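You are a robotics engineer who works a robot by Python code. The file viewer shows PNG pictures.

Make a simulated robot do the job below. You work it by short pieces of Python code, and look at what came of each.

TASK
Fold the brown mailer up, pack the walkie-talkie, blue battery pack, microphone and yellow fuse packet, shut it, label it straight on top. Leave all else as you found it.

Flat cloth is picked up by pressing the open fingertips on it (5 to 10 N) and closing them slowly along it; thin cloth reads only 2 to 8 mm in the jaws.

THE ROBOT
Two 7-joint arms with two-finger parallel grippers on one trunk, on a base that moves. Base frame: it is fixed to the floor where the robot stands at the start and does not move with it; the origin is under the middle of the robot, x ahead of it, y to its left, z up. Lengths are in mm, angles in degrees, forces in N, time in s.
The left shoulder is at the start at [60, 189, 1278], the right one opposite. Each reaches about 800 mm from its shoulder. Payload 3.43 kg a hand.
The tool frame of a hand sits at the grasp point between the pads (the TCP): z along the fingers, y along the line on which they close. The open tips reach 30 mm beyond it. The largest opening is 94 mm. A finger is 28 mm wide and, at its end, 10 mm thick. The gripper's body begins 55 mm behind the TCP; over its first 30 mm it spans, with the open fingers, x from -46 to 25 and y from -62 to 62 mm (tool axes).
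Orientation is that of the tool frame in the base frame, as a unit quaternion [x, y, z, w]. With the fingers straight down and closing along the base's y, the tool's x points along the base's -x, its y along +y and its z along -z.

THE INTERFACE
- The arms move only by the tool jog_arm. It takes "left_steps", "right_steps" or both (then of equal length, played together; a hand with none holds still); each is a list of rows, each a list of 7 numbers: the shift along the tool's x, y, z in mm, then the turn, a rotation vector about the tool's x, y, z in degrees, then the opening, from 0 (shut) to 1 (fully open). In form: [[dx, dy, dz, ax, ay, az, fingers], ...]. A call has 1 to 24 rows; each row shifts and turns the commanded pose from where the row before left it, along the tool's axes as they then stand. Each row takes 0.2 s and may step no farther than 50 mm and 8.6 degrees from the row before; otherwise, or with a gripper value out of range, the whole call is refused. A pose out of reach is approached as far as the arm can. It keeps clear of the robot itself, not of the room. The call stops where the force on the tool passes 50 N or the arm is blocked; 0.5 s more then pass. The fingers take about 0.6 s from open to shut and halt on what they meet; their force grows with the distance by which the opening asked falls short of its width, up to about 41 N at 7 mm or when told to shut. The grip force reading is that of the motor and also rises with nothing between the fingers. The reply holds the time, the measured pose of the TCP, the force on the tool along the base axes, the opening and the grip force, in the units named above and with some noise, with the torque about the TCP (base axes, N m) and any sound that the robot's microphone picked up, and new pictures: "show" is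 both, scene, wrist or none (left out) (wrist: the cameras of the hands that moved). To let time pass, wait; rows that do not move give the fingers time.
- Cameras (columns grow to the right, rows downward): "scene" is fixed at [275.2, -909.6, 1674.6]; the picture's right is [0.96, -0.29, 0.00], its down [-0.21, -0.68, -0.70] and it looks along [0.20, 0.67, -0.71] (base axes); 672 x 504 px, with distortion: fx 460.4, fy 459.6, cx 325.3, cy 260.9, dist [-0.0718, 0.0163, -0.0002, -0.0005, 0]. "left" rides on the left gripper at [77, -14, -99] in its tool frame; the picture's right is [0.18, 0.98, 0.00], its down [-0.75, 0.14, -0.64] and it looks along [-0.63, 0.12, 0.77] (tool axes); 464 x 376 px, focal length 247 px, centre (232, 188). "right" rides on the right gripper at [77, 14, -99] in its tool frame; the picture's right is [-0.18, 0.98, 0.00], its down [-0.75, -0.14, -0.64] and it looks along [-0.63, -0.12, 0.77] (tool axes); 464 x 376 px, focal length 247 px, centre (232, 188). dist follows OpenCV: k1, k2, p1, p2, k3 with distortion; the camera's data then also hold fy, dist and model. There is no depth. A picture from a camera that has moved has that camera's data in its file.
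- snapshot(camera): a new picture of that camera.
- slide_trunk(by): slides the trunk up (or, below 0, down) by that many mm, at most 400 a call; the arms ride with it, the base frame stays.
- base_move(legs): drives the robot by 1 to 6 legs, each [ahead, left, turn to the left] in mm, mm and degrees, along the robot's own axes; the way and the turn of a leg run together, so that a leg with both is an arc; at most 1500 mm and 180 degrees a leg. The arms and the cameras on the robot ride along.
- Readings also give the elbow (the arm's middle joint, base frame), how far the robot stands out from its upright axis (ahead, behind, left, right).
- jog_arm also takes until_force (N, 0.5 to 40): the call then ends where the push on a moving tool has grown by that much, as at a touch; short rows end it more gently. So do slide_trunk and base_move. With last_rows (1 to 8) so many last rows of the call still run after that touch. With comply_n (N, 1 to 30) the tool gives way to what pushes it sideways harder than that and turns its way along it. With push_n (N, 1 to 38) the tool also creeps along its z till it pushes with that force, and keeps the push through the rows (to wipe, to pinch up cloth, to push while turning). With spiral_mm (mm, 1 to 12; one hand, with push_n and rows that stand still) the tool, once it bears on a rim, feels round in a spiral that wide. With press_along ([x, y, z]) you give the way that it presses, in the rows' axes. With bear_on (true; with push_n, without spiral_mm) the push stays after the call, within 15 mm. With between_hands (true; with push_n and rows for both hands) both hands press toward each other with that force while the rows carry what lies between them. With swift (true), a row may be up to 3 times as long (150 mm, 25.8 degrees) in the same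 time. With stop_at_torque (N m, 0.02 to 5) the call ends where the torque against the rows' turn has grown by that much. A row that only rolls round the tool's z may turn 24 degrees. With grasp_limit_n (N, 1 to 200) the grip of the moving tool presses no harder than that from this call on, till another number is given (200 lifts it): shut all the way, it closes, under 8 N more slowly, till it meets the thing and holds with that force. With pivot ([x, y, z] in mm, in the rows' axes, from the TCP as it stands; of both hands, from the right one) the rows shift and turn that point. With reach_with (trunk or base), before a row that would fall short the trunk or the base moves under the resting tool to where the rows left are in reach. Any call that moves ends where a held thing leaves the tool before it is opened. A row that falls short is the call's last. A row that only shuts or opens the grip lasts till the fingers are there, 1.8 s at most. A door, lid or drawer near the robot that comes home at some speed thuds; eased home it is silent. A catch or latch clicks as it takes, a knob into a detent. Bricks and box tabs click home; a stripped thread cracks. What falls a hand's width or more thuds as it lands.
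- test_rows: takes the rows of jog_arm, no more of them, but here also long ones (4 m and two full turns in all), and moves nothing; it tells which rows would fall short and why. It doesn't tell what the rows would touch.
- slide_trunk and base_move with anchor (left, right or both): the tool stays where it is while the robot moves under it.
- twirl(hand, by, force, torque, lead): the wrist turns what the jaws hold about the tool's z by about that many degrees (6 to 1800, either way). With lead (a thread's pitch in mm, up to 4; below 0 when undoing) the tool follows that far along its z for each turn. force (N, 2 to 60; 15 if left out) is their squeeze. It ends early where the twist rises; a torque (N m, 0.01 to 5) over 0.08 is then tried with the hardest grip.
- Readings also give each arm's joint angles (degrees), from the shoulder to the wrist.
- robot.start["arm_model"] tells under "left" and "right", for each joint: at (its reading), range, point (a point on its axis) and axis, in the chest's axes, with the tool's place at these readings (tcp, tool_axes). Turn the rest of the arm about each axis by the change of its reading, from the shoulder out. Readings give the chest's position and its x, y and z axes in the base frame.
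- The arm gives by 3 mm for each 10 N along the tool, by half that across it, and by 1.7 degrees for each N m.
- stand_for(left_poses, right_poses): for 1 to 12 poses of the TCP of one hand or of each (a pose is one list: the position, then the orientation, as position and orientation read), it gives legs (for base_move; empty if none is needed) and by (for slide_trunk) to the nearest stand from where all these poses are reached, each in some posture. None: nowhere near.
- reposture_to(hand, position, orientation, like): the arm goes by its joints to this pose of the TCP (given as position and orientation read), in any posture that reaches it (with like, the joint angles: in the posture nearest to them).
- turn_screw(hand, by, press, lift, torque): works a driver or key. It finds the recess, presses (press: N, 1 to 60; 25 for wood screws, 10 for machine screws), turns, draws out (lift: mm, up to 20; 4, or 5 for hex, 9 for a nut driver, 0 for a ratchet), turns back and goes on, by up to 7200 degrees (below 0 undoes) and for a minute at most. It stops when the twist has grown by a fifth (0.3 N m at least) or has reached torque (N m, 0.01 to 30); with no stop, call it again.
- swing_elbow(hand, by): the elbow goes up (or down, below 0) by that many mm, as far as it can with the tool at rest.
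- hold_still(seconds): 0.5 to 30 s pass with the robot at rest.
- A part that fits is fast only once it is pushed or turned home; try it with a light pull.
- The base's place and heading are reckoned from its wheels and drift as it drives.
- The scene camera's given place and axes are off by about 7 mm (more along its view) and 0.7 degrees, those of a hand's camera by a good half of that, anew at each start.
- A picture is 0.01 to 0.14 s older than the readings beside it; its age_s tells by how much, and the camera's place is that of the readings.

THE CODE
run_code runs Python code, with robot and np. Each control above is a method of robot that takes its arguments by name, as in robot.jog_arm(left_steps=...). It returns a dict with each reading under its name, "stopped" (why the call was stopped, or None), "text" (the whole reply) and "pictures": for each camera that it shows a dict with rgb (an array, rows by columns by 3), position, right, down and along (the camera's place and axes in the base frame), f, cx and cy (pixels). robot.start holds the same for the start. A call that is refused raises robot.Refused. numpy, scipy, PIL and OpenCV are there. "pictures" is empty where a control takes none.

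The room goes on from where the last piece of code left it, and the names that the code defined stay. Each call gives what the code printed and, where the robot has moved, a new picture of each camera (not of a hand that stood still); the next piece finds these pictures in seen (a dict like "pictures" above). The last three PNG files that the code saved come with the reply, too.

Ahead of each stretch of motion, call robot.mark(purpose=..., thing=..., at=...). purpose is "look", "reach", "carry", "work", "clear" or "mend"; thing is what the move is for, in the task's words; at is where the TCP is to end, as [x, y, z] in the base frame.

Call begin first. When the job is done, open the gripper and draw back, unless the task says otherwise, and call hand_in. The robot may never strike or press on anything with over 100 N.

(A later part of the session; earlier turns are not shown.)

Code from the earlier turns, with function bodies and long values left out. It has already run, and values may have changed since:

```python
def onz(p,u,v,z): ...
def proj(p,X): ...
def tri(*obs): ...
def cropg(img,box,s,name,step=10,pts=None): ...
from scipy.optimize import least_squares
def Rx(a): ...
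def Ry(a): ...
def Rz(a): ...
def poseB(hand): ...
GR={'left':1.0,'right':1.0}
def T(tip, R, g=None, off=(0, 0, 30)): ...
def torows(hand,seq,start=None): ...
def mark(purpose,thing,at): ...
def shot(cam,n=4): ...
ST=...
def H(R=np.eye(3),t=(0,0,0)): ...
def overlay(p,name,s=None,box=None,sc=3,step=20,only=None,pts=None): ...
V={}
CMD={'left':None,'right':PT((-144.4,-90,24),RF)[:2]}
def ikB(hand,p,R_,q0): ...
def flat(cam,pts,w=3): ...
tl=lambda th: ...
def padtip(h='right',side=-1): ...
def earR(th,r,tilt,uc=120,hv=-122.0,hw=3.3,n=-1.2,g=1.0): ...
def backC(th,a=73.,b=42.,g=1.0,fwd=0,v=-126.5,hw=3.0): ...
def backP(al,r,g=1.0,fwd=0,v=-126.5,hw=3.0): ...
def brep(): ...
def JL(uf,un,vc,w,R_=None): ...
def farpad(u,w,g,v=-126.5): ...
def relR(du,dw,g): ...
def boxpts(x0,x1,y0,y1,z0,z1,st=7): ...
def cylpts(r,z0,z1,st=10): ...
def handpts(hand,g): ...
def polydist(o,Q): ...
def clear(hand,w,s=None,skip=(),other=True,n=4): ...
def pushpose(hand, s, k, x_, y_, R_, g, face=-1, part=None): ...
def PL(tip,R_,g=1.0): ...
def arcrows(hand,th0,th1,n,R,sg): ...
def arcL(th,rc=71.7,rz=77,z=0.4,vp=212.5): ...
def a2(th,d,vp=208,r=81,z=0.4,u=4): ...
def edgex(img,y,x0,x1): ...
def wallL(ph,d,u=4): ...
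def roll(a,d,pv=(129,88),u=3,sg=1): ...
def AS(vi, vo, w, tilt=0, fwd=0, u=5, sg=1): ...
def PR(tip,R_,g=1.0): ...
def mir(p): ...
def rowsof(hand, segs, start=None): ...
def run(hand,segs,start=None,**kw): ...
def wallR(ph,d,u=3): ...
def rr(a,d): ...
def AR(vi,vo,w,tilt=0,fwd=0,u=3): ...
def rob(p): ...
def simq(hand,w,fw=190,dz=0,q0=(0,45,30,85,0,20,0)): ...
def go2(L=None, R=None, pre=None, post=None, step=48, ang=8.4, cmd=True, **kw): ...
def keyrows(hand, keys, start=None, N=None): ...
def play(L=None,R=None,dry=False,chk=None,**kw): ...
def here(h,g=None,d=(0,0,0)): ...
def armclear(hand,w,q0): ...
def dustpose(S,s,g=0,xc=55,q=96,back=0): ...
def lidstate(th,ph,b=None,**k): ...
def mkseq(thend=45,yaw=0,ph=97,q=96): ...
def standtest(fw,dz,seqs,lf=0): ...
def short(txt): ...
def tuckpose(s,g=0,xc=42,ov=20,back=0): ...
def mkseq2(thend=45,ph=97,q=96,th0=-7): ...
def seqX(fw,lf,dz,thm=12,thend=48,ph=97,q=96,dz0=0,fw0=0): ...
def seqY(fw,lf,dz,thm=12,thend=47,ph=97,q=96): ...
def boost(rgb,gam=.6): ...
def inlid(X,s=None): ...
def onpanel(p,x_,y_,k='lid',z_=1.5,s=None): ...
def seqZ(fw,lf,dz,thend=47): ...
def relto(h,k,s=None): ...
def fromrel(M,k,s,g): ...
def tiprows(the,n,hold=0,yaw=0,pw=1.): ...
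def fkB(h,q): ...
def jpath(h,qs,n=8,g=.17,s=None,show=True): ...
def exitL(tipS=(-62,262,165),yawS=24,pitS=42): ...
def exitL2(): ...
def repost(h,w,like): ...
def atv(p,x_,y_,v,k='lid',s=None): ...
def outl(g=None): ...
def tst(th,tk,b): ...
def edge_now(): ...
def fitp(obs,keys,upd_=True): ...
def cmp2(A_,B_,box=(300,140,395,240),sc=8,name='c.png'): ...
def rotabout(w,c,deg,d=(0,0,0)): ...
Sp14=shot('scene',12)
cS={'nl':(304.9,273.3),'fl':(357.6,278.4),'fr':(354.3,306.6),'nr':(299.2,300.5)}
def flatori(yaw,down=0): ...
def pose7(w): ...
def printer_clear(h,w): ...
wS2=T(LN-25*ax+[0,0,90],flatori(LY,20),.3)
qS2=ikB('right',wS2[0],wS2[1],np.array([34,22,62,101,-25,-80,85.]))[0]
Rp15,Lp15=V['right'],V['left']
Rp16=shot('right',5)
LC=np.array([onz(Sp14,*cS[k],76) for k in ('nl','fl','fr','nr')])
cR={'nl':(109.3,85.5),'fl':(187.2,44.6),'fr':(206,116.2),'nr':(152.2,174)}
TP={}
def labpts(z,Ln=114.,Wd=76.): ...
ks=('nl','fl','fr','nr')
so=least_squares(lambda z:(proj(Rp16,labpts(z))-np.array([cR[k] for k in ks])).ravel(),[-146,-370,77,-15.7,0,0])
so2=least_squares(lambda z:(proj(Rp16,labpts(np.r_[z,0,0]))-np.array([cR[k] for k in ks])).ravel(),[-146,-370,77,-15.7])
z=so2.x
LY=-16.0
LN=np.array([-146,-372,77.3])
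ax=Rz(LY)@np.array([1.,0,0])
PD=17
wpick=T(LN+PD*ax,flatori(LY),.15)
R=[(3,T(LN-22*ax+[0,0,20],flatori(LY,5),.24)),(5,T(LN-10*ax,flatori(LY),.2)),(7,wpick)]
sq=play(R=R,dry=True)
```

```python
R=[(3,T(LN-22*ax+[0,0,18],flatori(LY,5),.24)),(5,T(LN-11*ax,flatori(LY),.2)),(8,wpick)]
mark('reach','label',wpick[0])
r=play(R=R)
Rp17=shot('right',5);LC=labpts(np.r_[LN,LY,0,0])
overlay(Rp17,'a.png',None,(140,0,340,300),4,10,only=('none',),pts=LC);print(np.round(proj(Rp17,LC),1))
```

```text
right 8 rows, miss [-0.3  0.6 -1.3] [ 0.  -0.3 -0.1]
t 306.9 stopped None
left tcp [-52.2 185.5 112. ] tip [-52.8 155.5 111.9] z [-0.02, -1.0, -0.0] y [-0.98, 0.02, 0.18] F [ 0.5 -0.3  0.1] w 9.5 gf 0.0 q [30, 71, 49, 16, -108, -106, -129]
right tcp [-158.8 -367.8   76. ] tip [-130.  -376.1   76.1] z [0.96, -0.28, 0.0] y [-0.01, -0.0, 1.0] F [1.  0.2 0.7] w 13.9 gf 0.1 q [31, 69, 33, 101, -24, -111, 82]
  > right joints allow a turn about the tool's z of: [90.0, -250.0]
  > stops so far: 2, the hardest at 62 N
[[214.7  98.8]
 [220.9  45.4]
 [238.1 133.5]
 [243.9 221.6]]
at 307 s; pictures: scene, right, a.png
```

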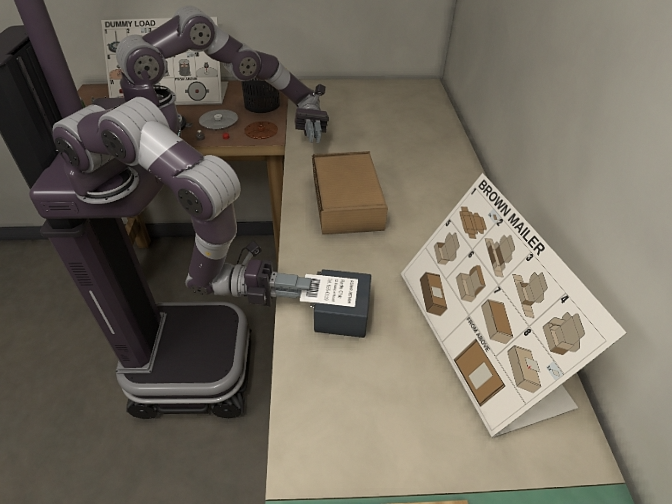

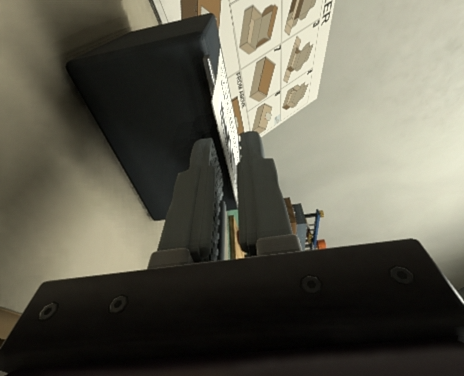

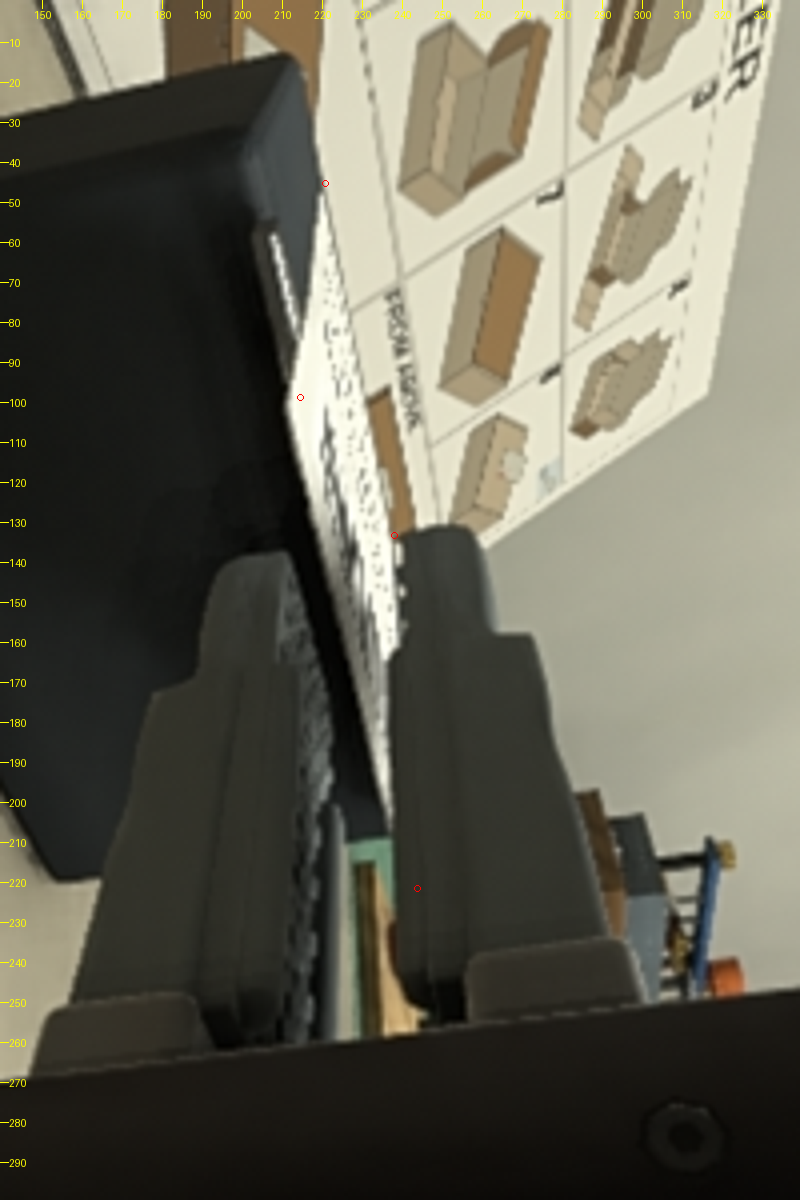

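```python
R=[(1,here('right',0)),(2,here('right',0,(0,0,.5)))]
GR['right']=0
r=play(R=R)
p_,R_=poseB('right');MLab=np.linalg.inv(H(R_,p_))@H(Rz(LY),(-146,-372,p_[2]))
wl1=T(LN+PD*ax+[0,0,8],flatori(LY,3),0);wl2=T(LN+(PD-4)*ax+[0,0,45],flatori(LY,4),0)
mark('carry','label',wl2[0])
r=play(R=[(2,wl1),(4,wl2)])
Rp18=shot('right',5);Sp18=shot('scene',8)
def labnow(Ln=114.,Wd=76.):
    p_,R_=poseB('right');F=H(R_,p_)@MLab;return np.array([(F@np.r_[a,1])[:3] for a in [(0,Wd/2,0),(Ln,Wd/2,0),(Ln,-Wd/2,0),(0,-Wd/2,0)]])
overlay(Rp18,'a.png',None,(120,0,340,300),4,10,only=('none',),pts=labnow());overlay(Sp18,'b.png',None,(270,240,390,345),9,5,only=('none',),pts=labnow())
```

```text
right 2 rows, miss [-0.3  0.5 -1.7] [ 0.1 -0.   0.1]
t 307.7 stopped None
left tcp [-52.1 185.6 111.9] tip [-52.6 155.6 111.8] z [-0.02, -1.0, -0.0] y [-0.98, 0.02, 0.18] F [ 0.2 -0.4 -1. ] w 9.5 gf 0.0 q [30, 71, 49, 16, -108, -106, -129]
right tcp [-158.8 -367.9   76.1] tip [-130.  -376.1   76.1] z [0.96, -0.27, -0.0] y [-0.0, -0.0, 1.0] F [1.7 3.1 0.5] w 0.1 gf 41.3 q [32, 69, 33, 101, -24, -111, 81]
  > right joints allow a turn about the tool's z of: [90.0, -250.0]
  > stops so far: 2, the hardest at 62 N
right 4 rows, miss [-0.1 -0.6 -1.5] [-0.2  0.1 -0. ]
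t 308.9 stopped None
left tcp [-52.3 185.8 111.9] tip [-52.8 155.8 111.8] z [-0.02, -1.0, -0.0] y [-0.98, 0.02, 0.18] F [ 0.5 -0.1  0. ] w 9.5 gf 0.1 q [30, 71, 49, 16, -108, -106, -129]
right tcp [-162.4 -367.9  122.9] tip [-133.6 -376.2  120.8] z [0.96, -0.28, -0.07] y [0.07, -0.02, 1.0] F [-0.2 -0.2 -0.3] w 0.1 gf 41.0 q [32, 57, 33, 112, -23, -106, 82]
  > right joints allow a turn about the tool's z of: [90.0, -250.0]
  > stops so far: 2, the hardest at 62 N
at 309 s; pictures: scene, right, a.png, b.png
```

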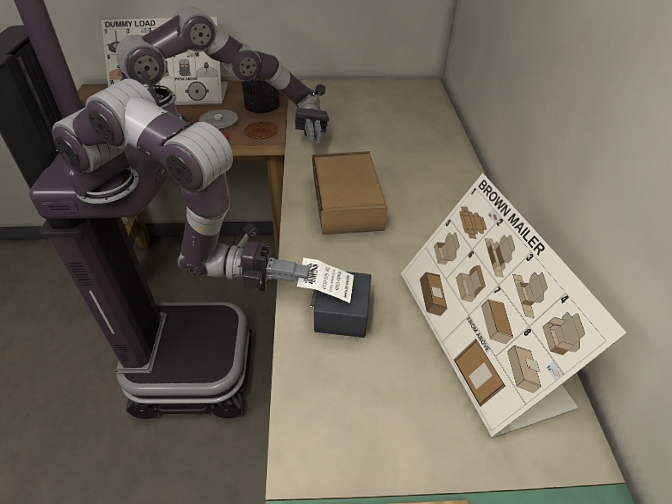

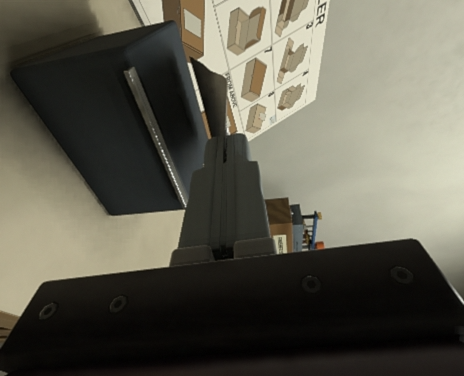

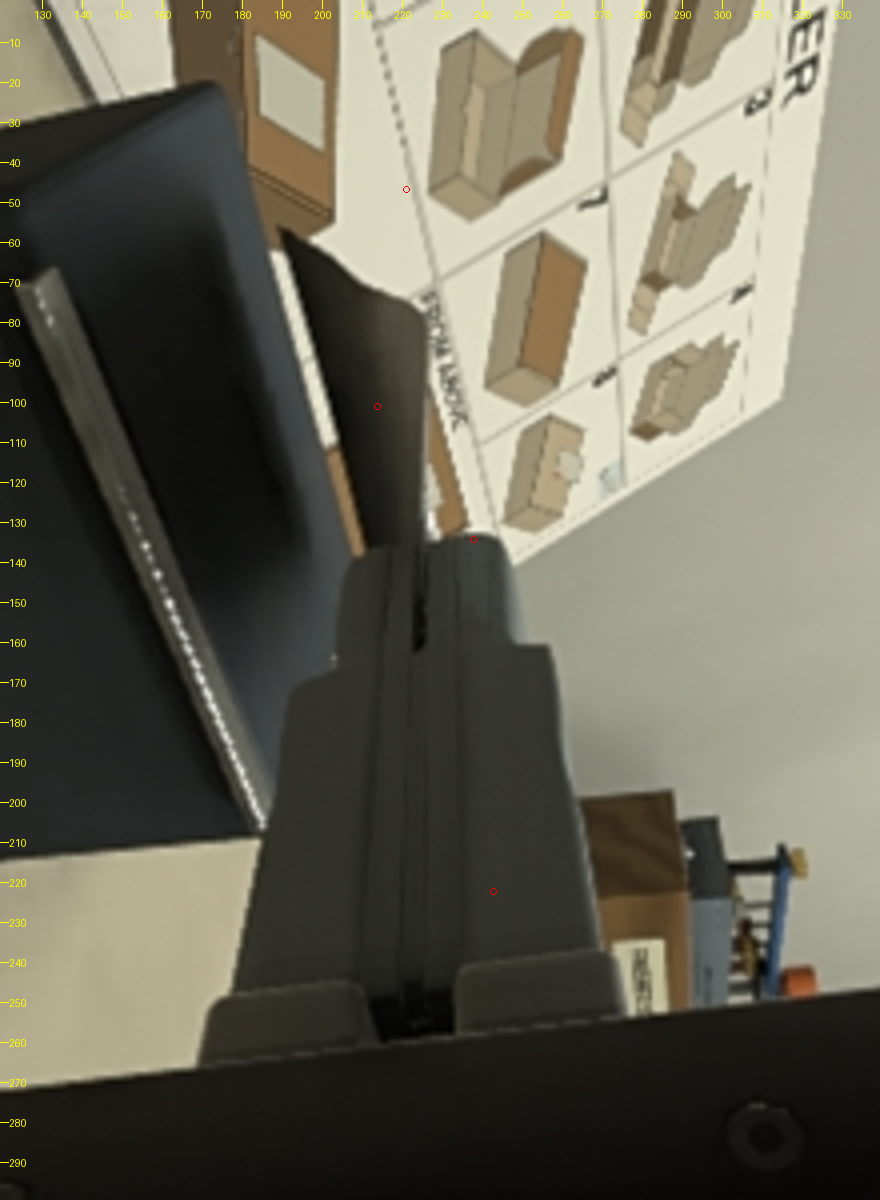

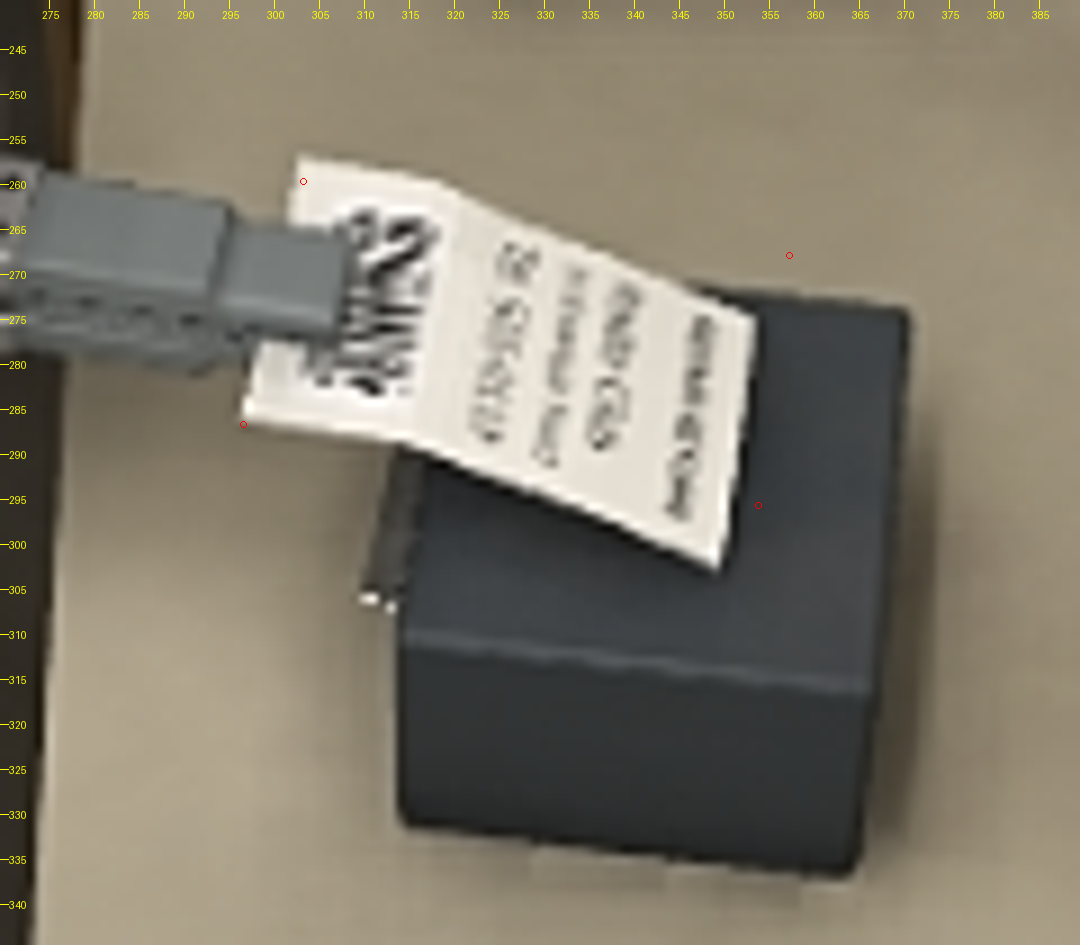

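```python
Lp18=shot('left',6)
cropg(Lp18['rgb'],(190,0,300,80),12,'a.png',5)
cropg(boost(Rp18['rgb'],.5),(170,40,260,180),8,'b.png',5)
p_,R_=poseB('right');Fi=np.linalg.inv(H(R_,p_)@MLab)
X,e=tri((Sp18,353.5,274.7),(Rp18,189,56));print('far left',X,e,(Fi@np.r_[X,1])[:3])
X,e=tri((Sp18,317.7,259),(Rp18,225.5,77));print('joint left',X,e,(Fi@np.r_[X,1])[:3])
print(np.round(proj(Lp18,labnow()),1))
```

```text
far left [ -36.6 -365.    89.8] [1.1746882583527363, 1.174688258352728] [108.5  38.4 -24.4]
joint left [-109.8 -342.7  125.1] [1.1609317835271262, 1.1609317835271296] [29.7 39.3  5.5]
[[268.7  39.6]
 [220.9  20. ]
 [229.7  19.4]
 [272.8  37. ]]
at 309 s; pictures: a.png, b.png
```

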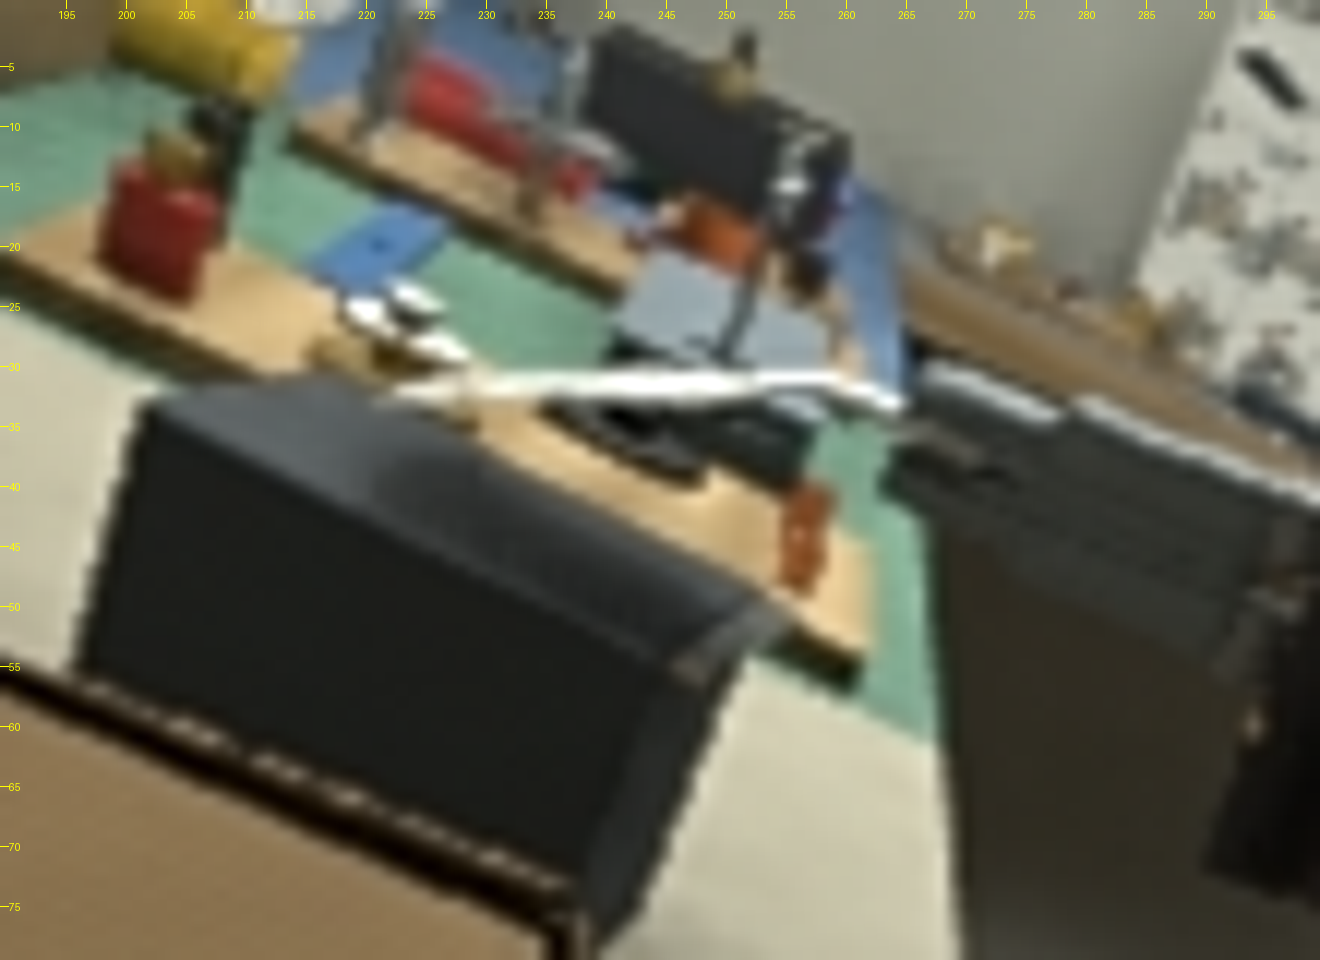

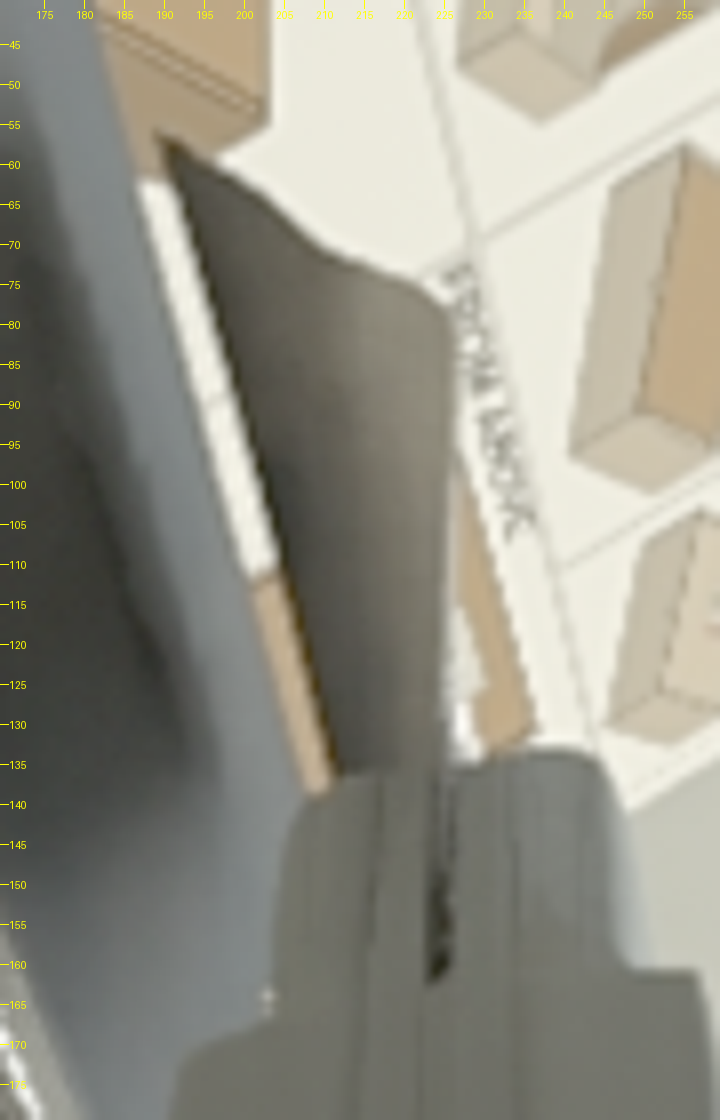

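```python
def labshape(z,F,n=4):
    dx,dy,psi,rho=z[:4];an=np.radians(np.cumsum(z[4:4+n]));sl=114/n
    c=np.vstack([[0,0],np.cumsum(np.c_[sl*np.cos(an),-sl*np.sin(an)],0)]);c[:,1]+=8*np.sin(an[0])
    Rm=Rz(psi)@Rx(rho);out=[]
    for sgn in (1,-1):
        Q=np.c_[c[:,0],np.full(n+1,38*sgn),c[:,1]]@Rm.T+[dx,dy,0]
        out.append(Q@F[:3,:3].T+F[:3,3])
    return out
def segd(P,q):
    d=[]
    for a,b in zip(P[:-1],P[1:]):
        t=np.clip(np.dot(q-a,b-a)/np.dot(b-a,b-a),0,1);d.append(np.linalg.norm(a+t*(b-a)-q))
    return min(d)
p_,R_=poseB('right');F18=H(R_,p_)@MLab
def rs(z):
    l,r=labshape(z,F18);sl,sr=proj(Sp18,l),proj(Sp18,r);rl,rr=proj(Rp18,l),proj(Rp18,r);off=z[8:10]
    o=[sl[0]+off-[302.6,256.8],sl[4]+off-[353.5,274.7],sr[4]+off-[349.5,302.6],sr[0]+off-[296.5,286],[segd(sl+off,np.array(q)) for q in [(317.7,259),(335,267)]],[segd(sr+off,np.array(q)) for q in [(314,288.6),(332,295.3)]],
       rl[4]-[189.3,55.8],[segd(rl,np.array(q)) for q in [(202,63.5),(210,70.5),(221,74.5),(225.7,80)]],[segd(np.array([rl[4],rr[4]]),np.array((211,136)))],off*.7,[z[4]*.05]]
    return np.concatenate([np.ravel(a) for a in o])
so=least_squares(rs,[0,0,0,7,0,20,3,0,0,0]);print(np.round(so.x,1),np.round(so.fun,1));ZL=so.x
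l,r=labshape(ZL,F18);print(np.round(l,1),np.round(r,1));print(np.round(proj(Lp18,l),1),np.round(proj(Lp18,r),1))
```

```text
[  0.2   0.8  -0.8   0.9 -13.5  38.4  -9.2   5.3  -0.   -1.2] [ 0.9  1.9 -0.4 -0.4 -0.7 -0.4 -0.1  0.   0.1  0.2  0.6  0.1  0.6 -0.2  0.1  0.2  0.5  0.4  0.8 -0.  -0.8 -0.7]
[[-138.2 -335.   120.4]
 [-111.3 -343.3  125.1]
 [ -87.4 -350.4  111.4]
 [ -61.7 -358.2  101.8]
 [ -37.  -365.6   89.8]] [[-160.4 -407.7  119.7]
 [-133.6 -415.9  124.4]
 [-109.7 -423.1  110.7]
 [ -84.  -430.9  101.1]
 [ -59.2 -438.3   89.1]]
[[268.2  40.1]
 [257.6  31.9]
 [244.9  33.6]
 [232.5  32.7]
 [220.3  33.3]] [[272.5  38.2]
 [263.   30.9]
 [251.5  32.3]
 [240.2  31.6]
 [229.2  32.1]]
at 309 s; pictures: none, as the robot has not moved
```

```python
Sp15b=Sp18
obs=[(Sp18,'RFb',321.6,233.4),(Sp18,'RBb',383.7,229.6),(Sp18,'RFt',321.3,210.6),(Sp18,'RBt',387,207.2),(Sp18,'LBt',369,150.8),(Sp18,'LFt',311.8,153.7)]
fitp(obs,['u','v','yaw'],False)
fitp([(Rp15,'RBt',151.8,93.3),(Rp15,'LBt',406.5,44.3),(Lp15,'LBt',3.7,90.5)],['u','v','yaw'],False)
BY=-2.2
def boxp(u,v,w): return np.r_[(np.array([ST['u'],ST['v'],0])+Rz(ST['yaw'])@np.array([u,v,0]))[:2],w]
def leftori(tilt,fw=0,yaw=BY):
    z=np.array([0,-np.sin(np.radians(tilt)),-np.cos(np.radians(tilt))]);y=np.array([-1.,0,0]);return Rz(yaw)@Ry(-fw)@np.c_[np.cross(y,z),y,z]
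LV=-15
hov=T(boxp(-36,LV,132),flatori(BY+.8,4),0)
R=[(2,T((-135,-335,140),flatori(-15,4),0)),(6,T((-95,-170,146),flatori(-8,4),0)),(11,hov)]
wLw=T(boxp(35,55,150),leftori(35,8),0)
L=[(3,T((-38,150,145),leftori(75,2),.05)),(11,wLw)]
CMD['left']=None
sq=play(L,R,dry=True)
pin=T(boxp(45,LV-10,88),leftori(35,8),0);endp=T(boxp(-50,LV-35,86),leftori(35,8),0);endp2=T(boxp(50,LV-35,86),leftori(35,8),0)
print(robot.test_rows(left_steps=torows('left',[L[0][1],wLw,pin,endp,endp2]))['text'])
for w in (wLw,pin,endp): print(np.round(ikB('left',w[0],w[1],np.array([0,50,30,50,-130,-50,-60.]))[0]))
```

```text
{'u': np.float64(13.6), 'v': np.float64(-7.0), 'yaw': np.float64(-2.0)} res [-0.1, 1.2, -0.0, 0.7, 0.2, 0.2, -0.2, -0.6, -0.3, -0.9, 0.6, -0.7]
{'u': np.float64(15.3), 'v': np.float64(-11.7), 'yaw': np.float64(-2.1)} res [-6.2, 0.9, 1.2, -1.1, -0.4, -1.5]
left 11 rows; longest 26.2 mm 6.5 deg
right 11 rows; longest 47.1 mm 1.8 deg
left {'pL': (42.4, 1, 'f-'), 'sL': (42.6, 1, 'f-'), 'iL': (59.2, 7, 'f+'), 'lid': (60.0, 11, 'f+'), 'dL': (68.9, 10, 'f+'), 'b': (72.9, 11, 'f-')}
right {'f': (38.5, 11, 'f-'), 'lid': (39.9, 11, 'f-'), 'tk': (46.9, 10, 'f-'), 'pR': (52.6, 8, 'f-'), 'iR': (54.1, 8, 'f-'), 'sR': (57.7, 7, 'f-')}
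every row is in reach
every row is in reach
[   5.   45.   34.   44. -137.  -58. -116.]
[  -4.   58.   31.   35. -135.  -52. -111.]
[  -9.   32.   53.   54. -123.  -39. -125.]
at 309 s; pictures: scene
```

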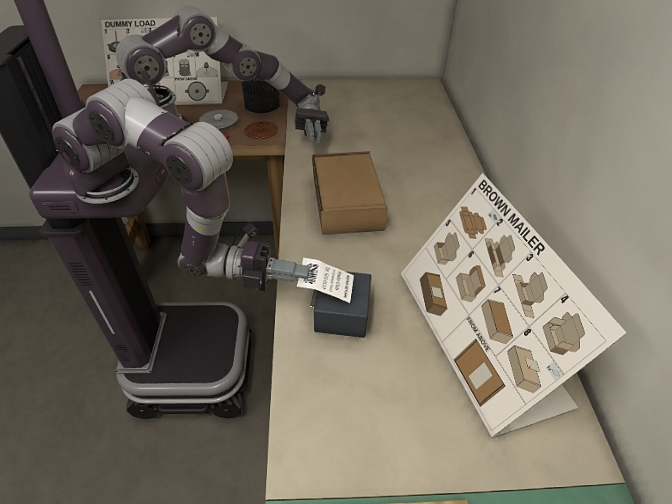

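```python
ST.update(u=13.6,v=-7,yaw=-2.1);BY=-2.1
hov=T(boxp(-36,LV,133),flatori(BY+.8,4),0);wLw=T(boxp(35,55,150),leftori(35,8),0)
R=[(2,T((-135,-350,140),flatori(-15.5,4),0)),(7,T((-92,-170,152),flatori(-8,4),0)),(11,T(boxp(-44,LV-22,142),flatori(BY,4),0)),(13,hov)]
L=[(4,T((-38,150,145),leftori(75,2),.05)),(13,wLw)]
mark('carry','label',hov[0])
r=play(L,R)
Lp19=shot('left',5);Rp19=shot('right',5);Sp19=shot('scene',10)
p_,R_=poseB('right');F19=H(R_,p_)@MLab;l,r_=labshape(ZL,F19);P_=np.vstack([l,r_]);print(np.round(P_,1))
overlay(Lp19,'a.png',None,(0,0,464,300),3,20,only=('lid','f','b','pL','pR'),pts=P_)
overlay(Rp19,'b.png',None,(0,0,464,300),3,20,only=('lid','f'),pts=P_)
overlay(Sp19,'c.png',None,(290,140,400,240),10,5,only=('none',),pts=P_)
```

```text
left 13 rows, miss [ 0.7 -0.7  0.7] [-0.2 -0.3  0.2]
right 13 rows, miss [ 0.3 -0.7 -2.6] [-0.2 -0.2 -0.2]
t 312.7 stopped None
left tcp [ 48.5  63.3 175. ] tip [ 51.5  45.9 150.7] z [0.1, -0.58, -0.81] y [-0.99, 0.03, -0.14] F [ 0.   0.4 -0.7] w 0.0 gf 31.7 q [4, 39, 56, 19, -140, -64, -109]
right tcp [-52.5 -20.7 132.5] tip [-22.6 -21.5 130.5] z [1.0, -0.03, -0.07] y [0.07, 0.0, 1.0] F [-1.   0.4  0.3] w 0.4 gf 40.6 q [-36, 51, 35, 94, 31, -87, 90]
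  > left joints allow a turn about the tool's z of: [60.0, -290.0]
  > right joints allow a turn about the tool's z of: [80.0, -260.0]
  > stops so far: 2, the hardest at 62 N
[[-37.4  17.3 130.1]
 [ -9.4  16.  134.9]
 [ 15.6  15.  121.3]
 [ 42.5  14.  111.9]
 [ 68.4  13.  100. ]
 [-40.7 -58.7 129.4]
 [-12.6 -59.9 134.2]
 [ 12.4 -60.9 120.6]
 [ 39.2 -61.9 111.2]
 [ 65.1 -63.   99.3]]
at 313 s; pictures: scene, right, left, a.png, b.png, c.png
```

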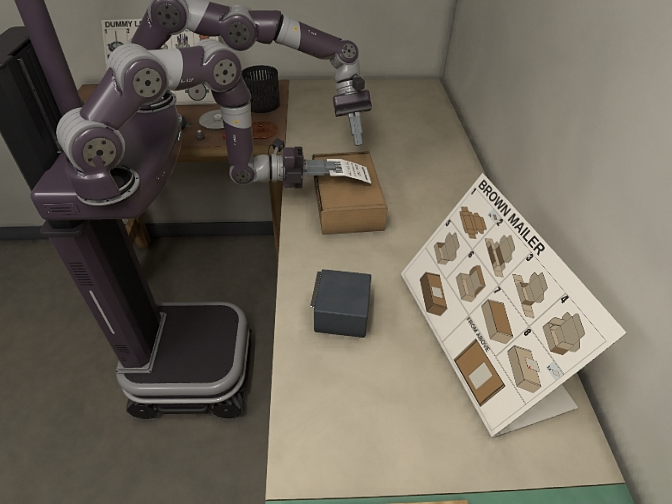

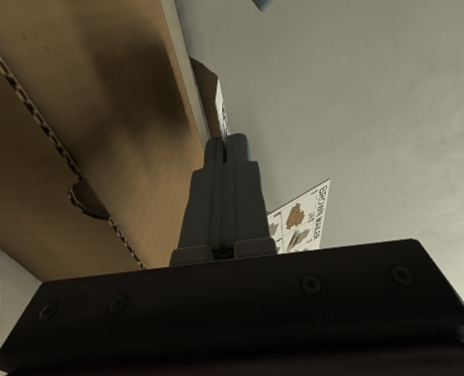

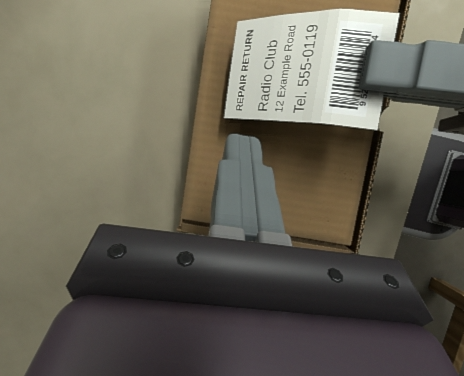

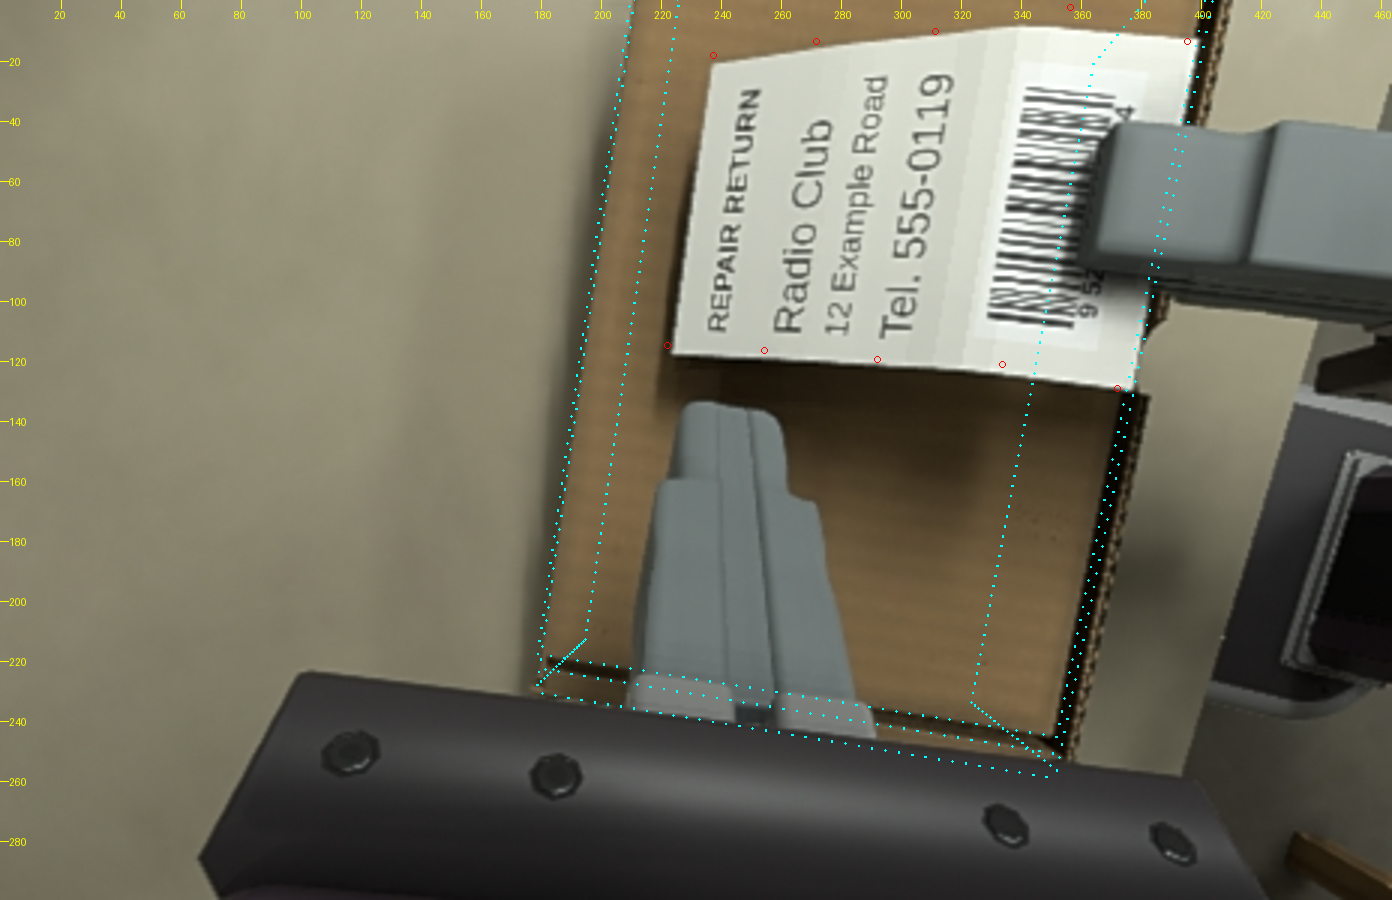

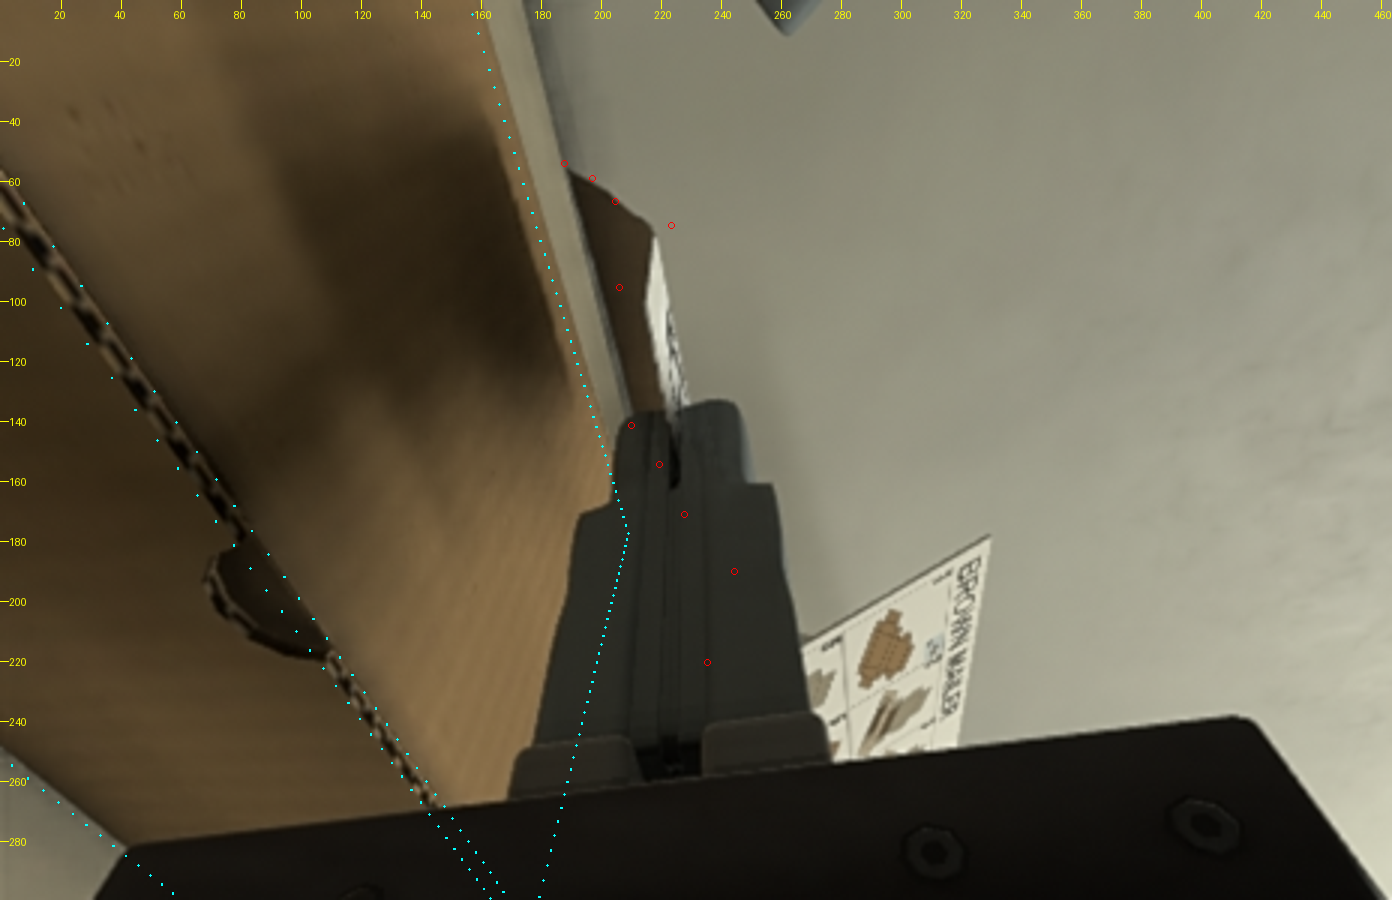

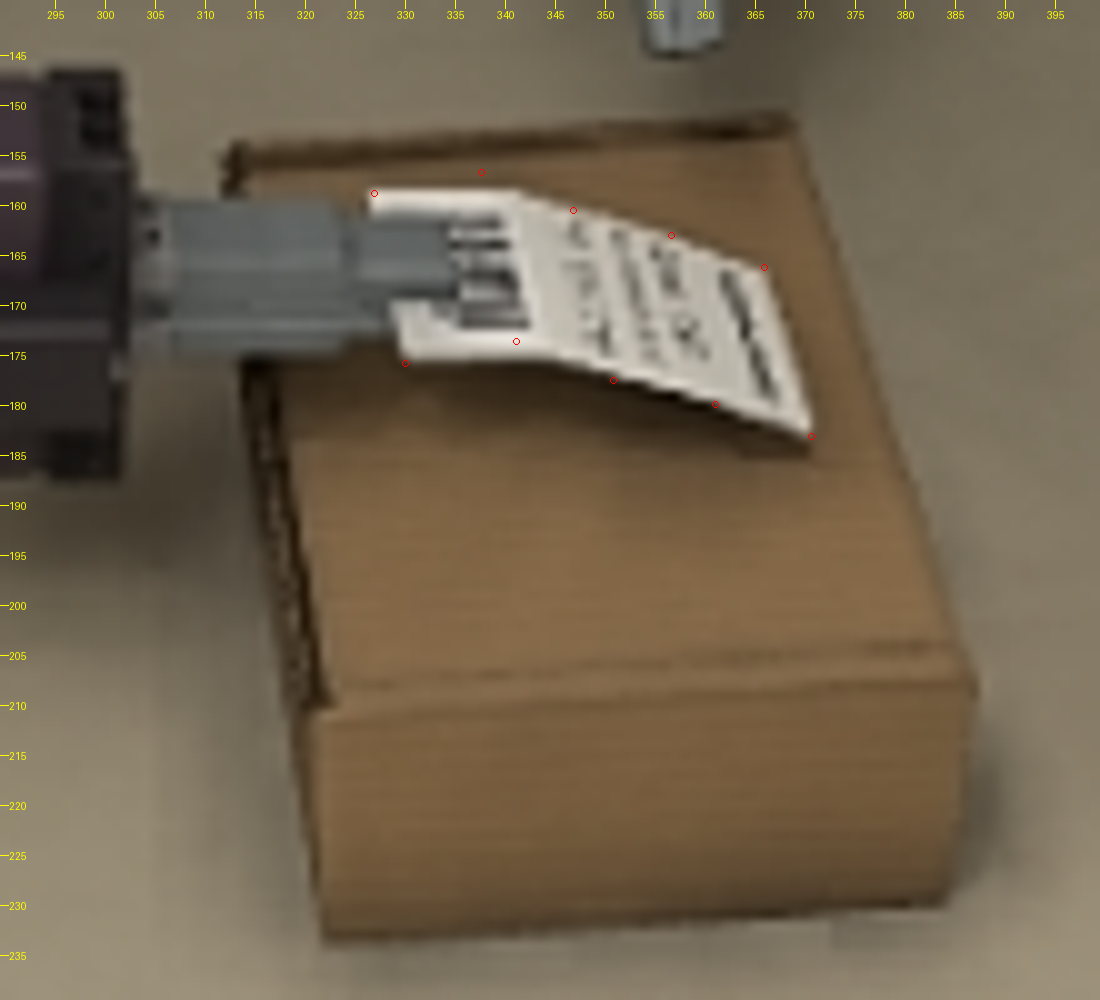

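```python
from scipy.ndimage import map_coordinates,gaussian_filter
def edgefit(p,a,b,hw=3.5,n=30,sign=0,ch=None):
    g=np.asarray(p['rgb'],float);g=g.mean(2) if ch is None else g@np.array(ch,float);g=gaussian_filter(g,.6)
    a,b=np.array(a,float),np.array(b,float);d=(b-a)/np.linalg.norm(b-a);nr=np.array([-d[1],d[0]]);ts=np.linspace(-hw,hw,57);out=[]
    for t in np.linspace(.08,.92,n):
        c=a+t*(b-a);P=c+ts[:,None]*nr;v=np.gradient(map_coordinates(g,[P[:,1],P[:,0]],order=3,mode='nearest'))
        v=np.abs(v) if sign==0 else sign*v;out.append(P[np.argmax(v)])
    return np.array(out)
def lineon(p,pts,w):
    X=np.array([onz(p,x_,y_,w) for x_,y_ in pts])[:,:2]
    for _ in range(2):
        c=X.mean(0);d=np.linalg.svd(X-c)[2][0];e=(X-c)@[-d[1],d[0]];X=X[np.abs(e)<=max(2*e.std(),.05)]
    return np.round(c,1),round((np.degrees(np.arctan2(d[1],d[0]))+45)%90-45,2),round(float(e.std()),2)
print('label far',lineon(Lp19,edgefit(Lp19,(236.5,20.3),(222.8,117.3)),100))
print('label near',lineon(Lp19,np.vstack([edgefit(Lp19,(398.5,13),(393.5,40),2.5,10),edgefit(Lp19,(382,100),(376.7,129.5),2.5,10)]),132))
print('label left strip1',lineon(Lp19,edgefit(Lp19,(325,124),(376.7,129.5)),131),'right',lineon(Lp19,edgefit(Lp19,(340,8.5),(398.5,13)),131))
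print('box back',lineon(Lp19,edgefit(Lp19,(209,2),(179,218),4,ch=(1,-1,0)),81.5))
print('lid front',lineon(Lp19,edgefit(Lp19,(373,135),(351,242),3),78))
for k,(x_,y_),w_ in [('fl',(222.8,117.3),100),('fr',(236.5,20.3),100),('nl',(376.7,129.5),132),('nr',(398.5,13),132)]: print(k,onz(Lp19,x_,y_,w_))
print(tri((Lp19,222.8,117.3),(Rp19,188.3,56.3)),tri((Lp19,376.7,129.5),(Rp19,214,98)))
```

```text
label far (array([ 66.2, -23.2]), np.float64(-1.58), 0.13)
label near (array([-40.7, -20.4]), np.float64(-1.54), 0.09)
label left strip1 (array([-22.7,  17.4]), np.float64(-0.65), 0.07) right (array([-22.9, -57.8]), np.float64(0.79), 0.1)
box back (array([94.8, 11.6]), np.float64(-2.09), 0.14)
lid front (array([-62.3,  58.8]), np.float64(-2.01), 0.07)
fl [ 67.6  15.1 100. ]
fr [ 65.5 -60.8 100. ]
nl [-39.6  17.8 132. ]
nr [-41.3 -57.3 132. ]
(array([67.3, 13.3, 99.9]), [1.7811429635185287, 1.7811429635185236]) (array([-39.4,  17.2, 133.2]), [0.8687738187741845, 0.8687738187741916])
at 313 s; pictures: none, as the robot has not moved
```

```python
CMD['right']=None;CMD['left']=None
yw=-1.95;vv=-22
R=[(2,T((-17.5,vv-.2,115),flatori(yw,4),0)),(4,T((-23,vv,102),flatori(yw,7),0)),(6,T((-25.5,vv,91.5),flatori(yw,10),0))]
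OFFL=(-12,0,30);RLp=leftori(35,-1.5,BY)
L=[(6,T((55,-22,96),RLp,0,OFFL))]
sq=play(L,R,dry=True)
txt=robot.test_rows(left_steps=torows('left',[L[0][1],T((60,-22,78),RLp,0,OFFL),T((-35,-20,75),RLp,0,OFFL),T((-35,-48,75),RLp,0,OFFL),T((63,-52,78),RLp,0,OFFL),T((65,5,78),RLp,0,OFFL),T((-35,8,75),RLp,0,OFFL)]))['text'];print(txt)
if 'every row' in txt:
    mark('carry','label',R[-1][1][0])
    r=play(L,R)
    Lp20=shot('left',5);Rp20=shot('right',5);Sp20=shot('scene',10)
    cropg(Lp20['rgb'],(0,0,464,300),3,'a.png',20);cropg(boost(Rp20['rgb'],.7),(60,0,340,280),4,'b.png',20);cropg(Sp20['rgb'],(290,140,400,240),10,'c.png',5)
```

```text
left 6 rows; longest 15.3 mm 1.6 deg
right 6 rows; longest 9.1 mm 1.5 deg
left {'lid': (13.2, 6, 'f-'), 'b': (33.4, 6, 'f-')}
right {'lid': (2.1, 6, 'f-'), 'f': (4.6, 6, 'f-'), 'tk': (6.6, 6, 'f-')}
every row is in reach
every row is in reach
left 6 rows, miss [0.5 0.2 0.4] [ 0.4  0.1 -0.1]
right 6 rows, miss [-0.5 -0.7 -0.3] [ 0.1 -0.   0. ]
t 315.0 stopped None
left tcp [ 56.6 -14.5 127.8] tip [ 55.2 -31.5 103.1] z [-0.05, -0.57, -0.82] y [-1.0, 0.04, 0.03] F [ 0.8 -0.8  0.8] w 0.0 gf 31.6 q [-4, 64, 29, 18, -143, -69, -95]
right tcp [-55.5 -21.7  96.4] tip [-26.  -22.7  91.2] z [0.98, -0.03, -0.17] y [0.17, -0.01, 0.98] F [ 0.1 -0.5  0.6] w 0.4 gf 40.8 q [-36, 51, 40, 88, 32, -80, 90]
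  > left joints allow a turn about the tool's z of: [80.0, -270.0]
  > right joints allow a turn about the tool's z of: [80.0, -260.0]
  > stops so far: 2, the hardest at 62 N
at 315 s; pictures: scene, right, left, a.png, b.png, c.png
```

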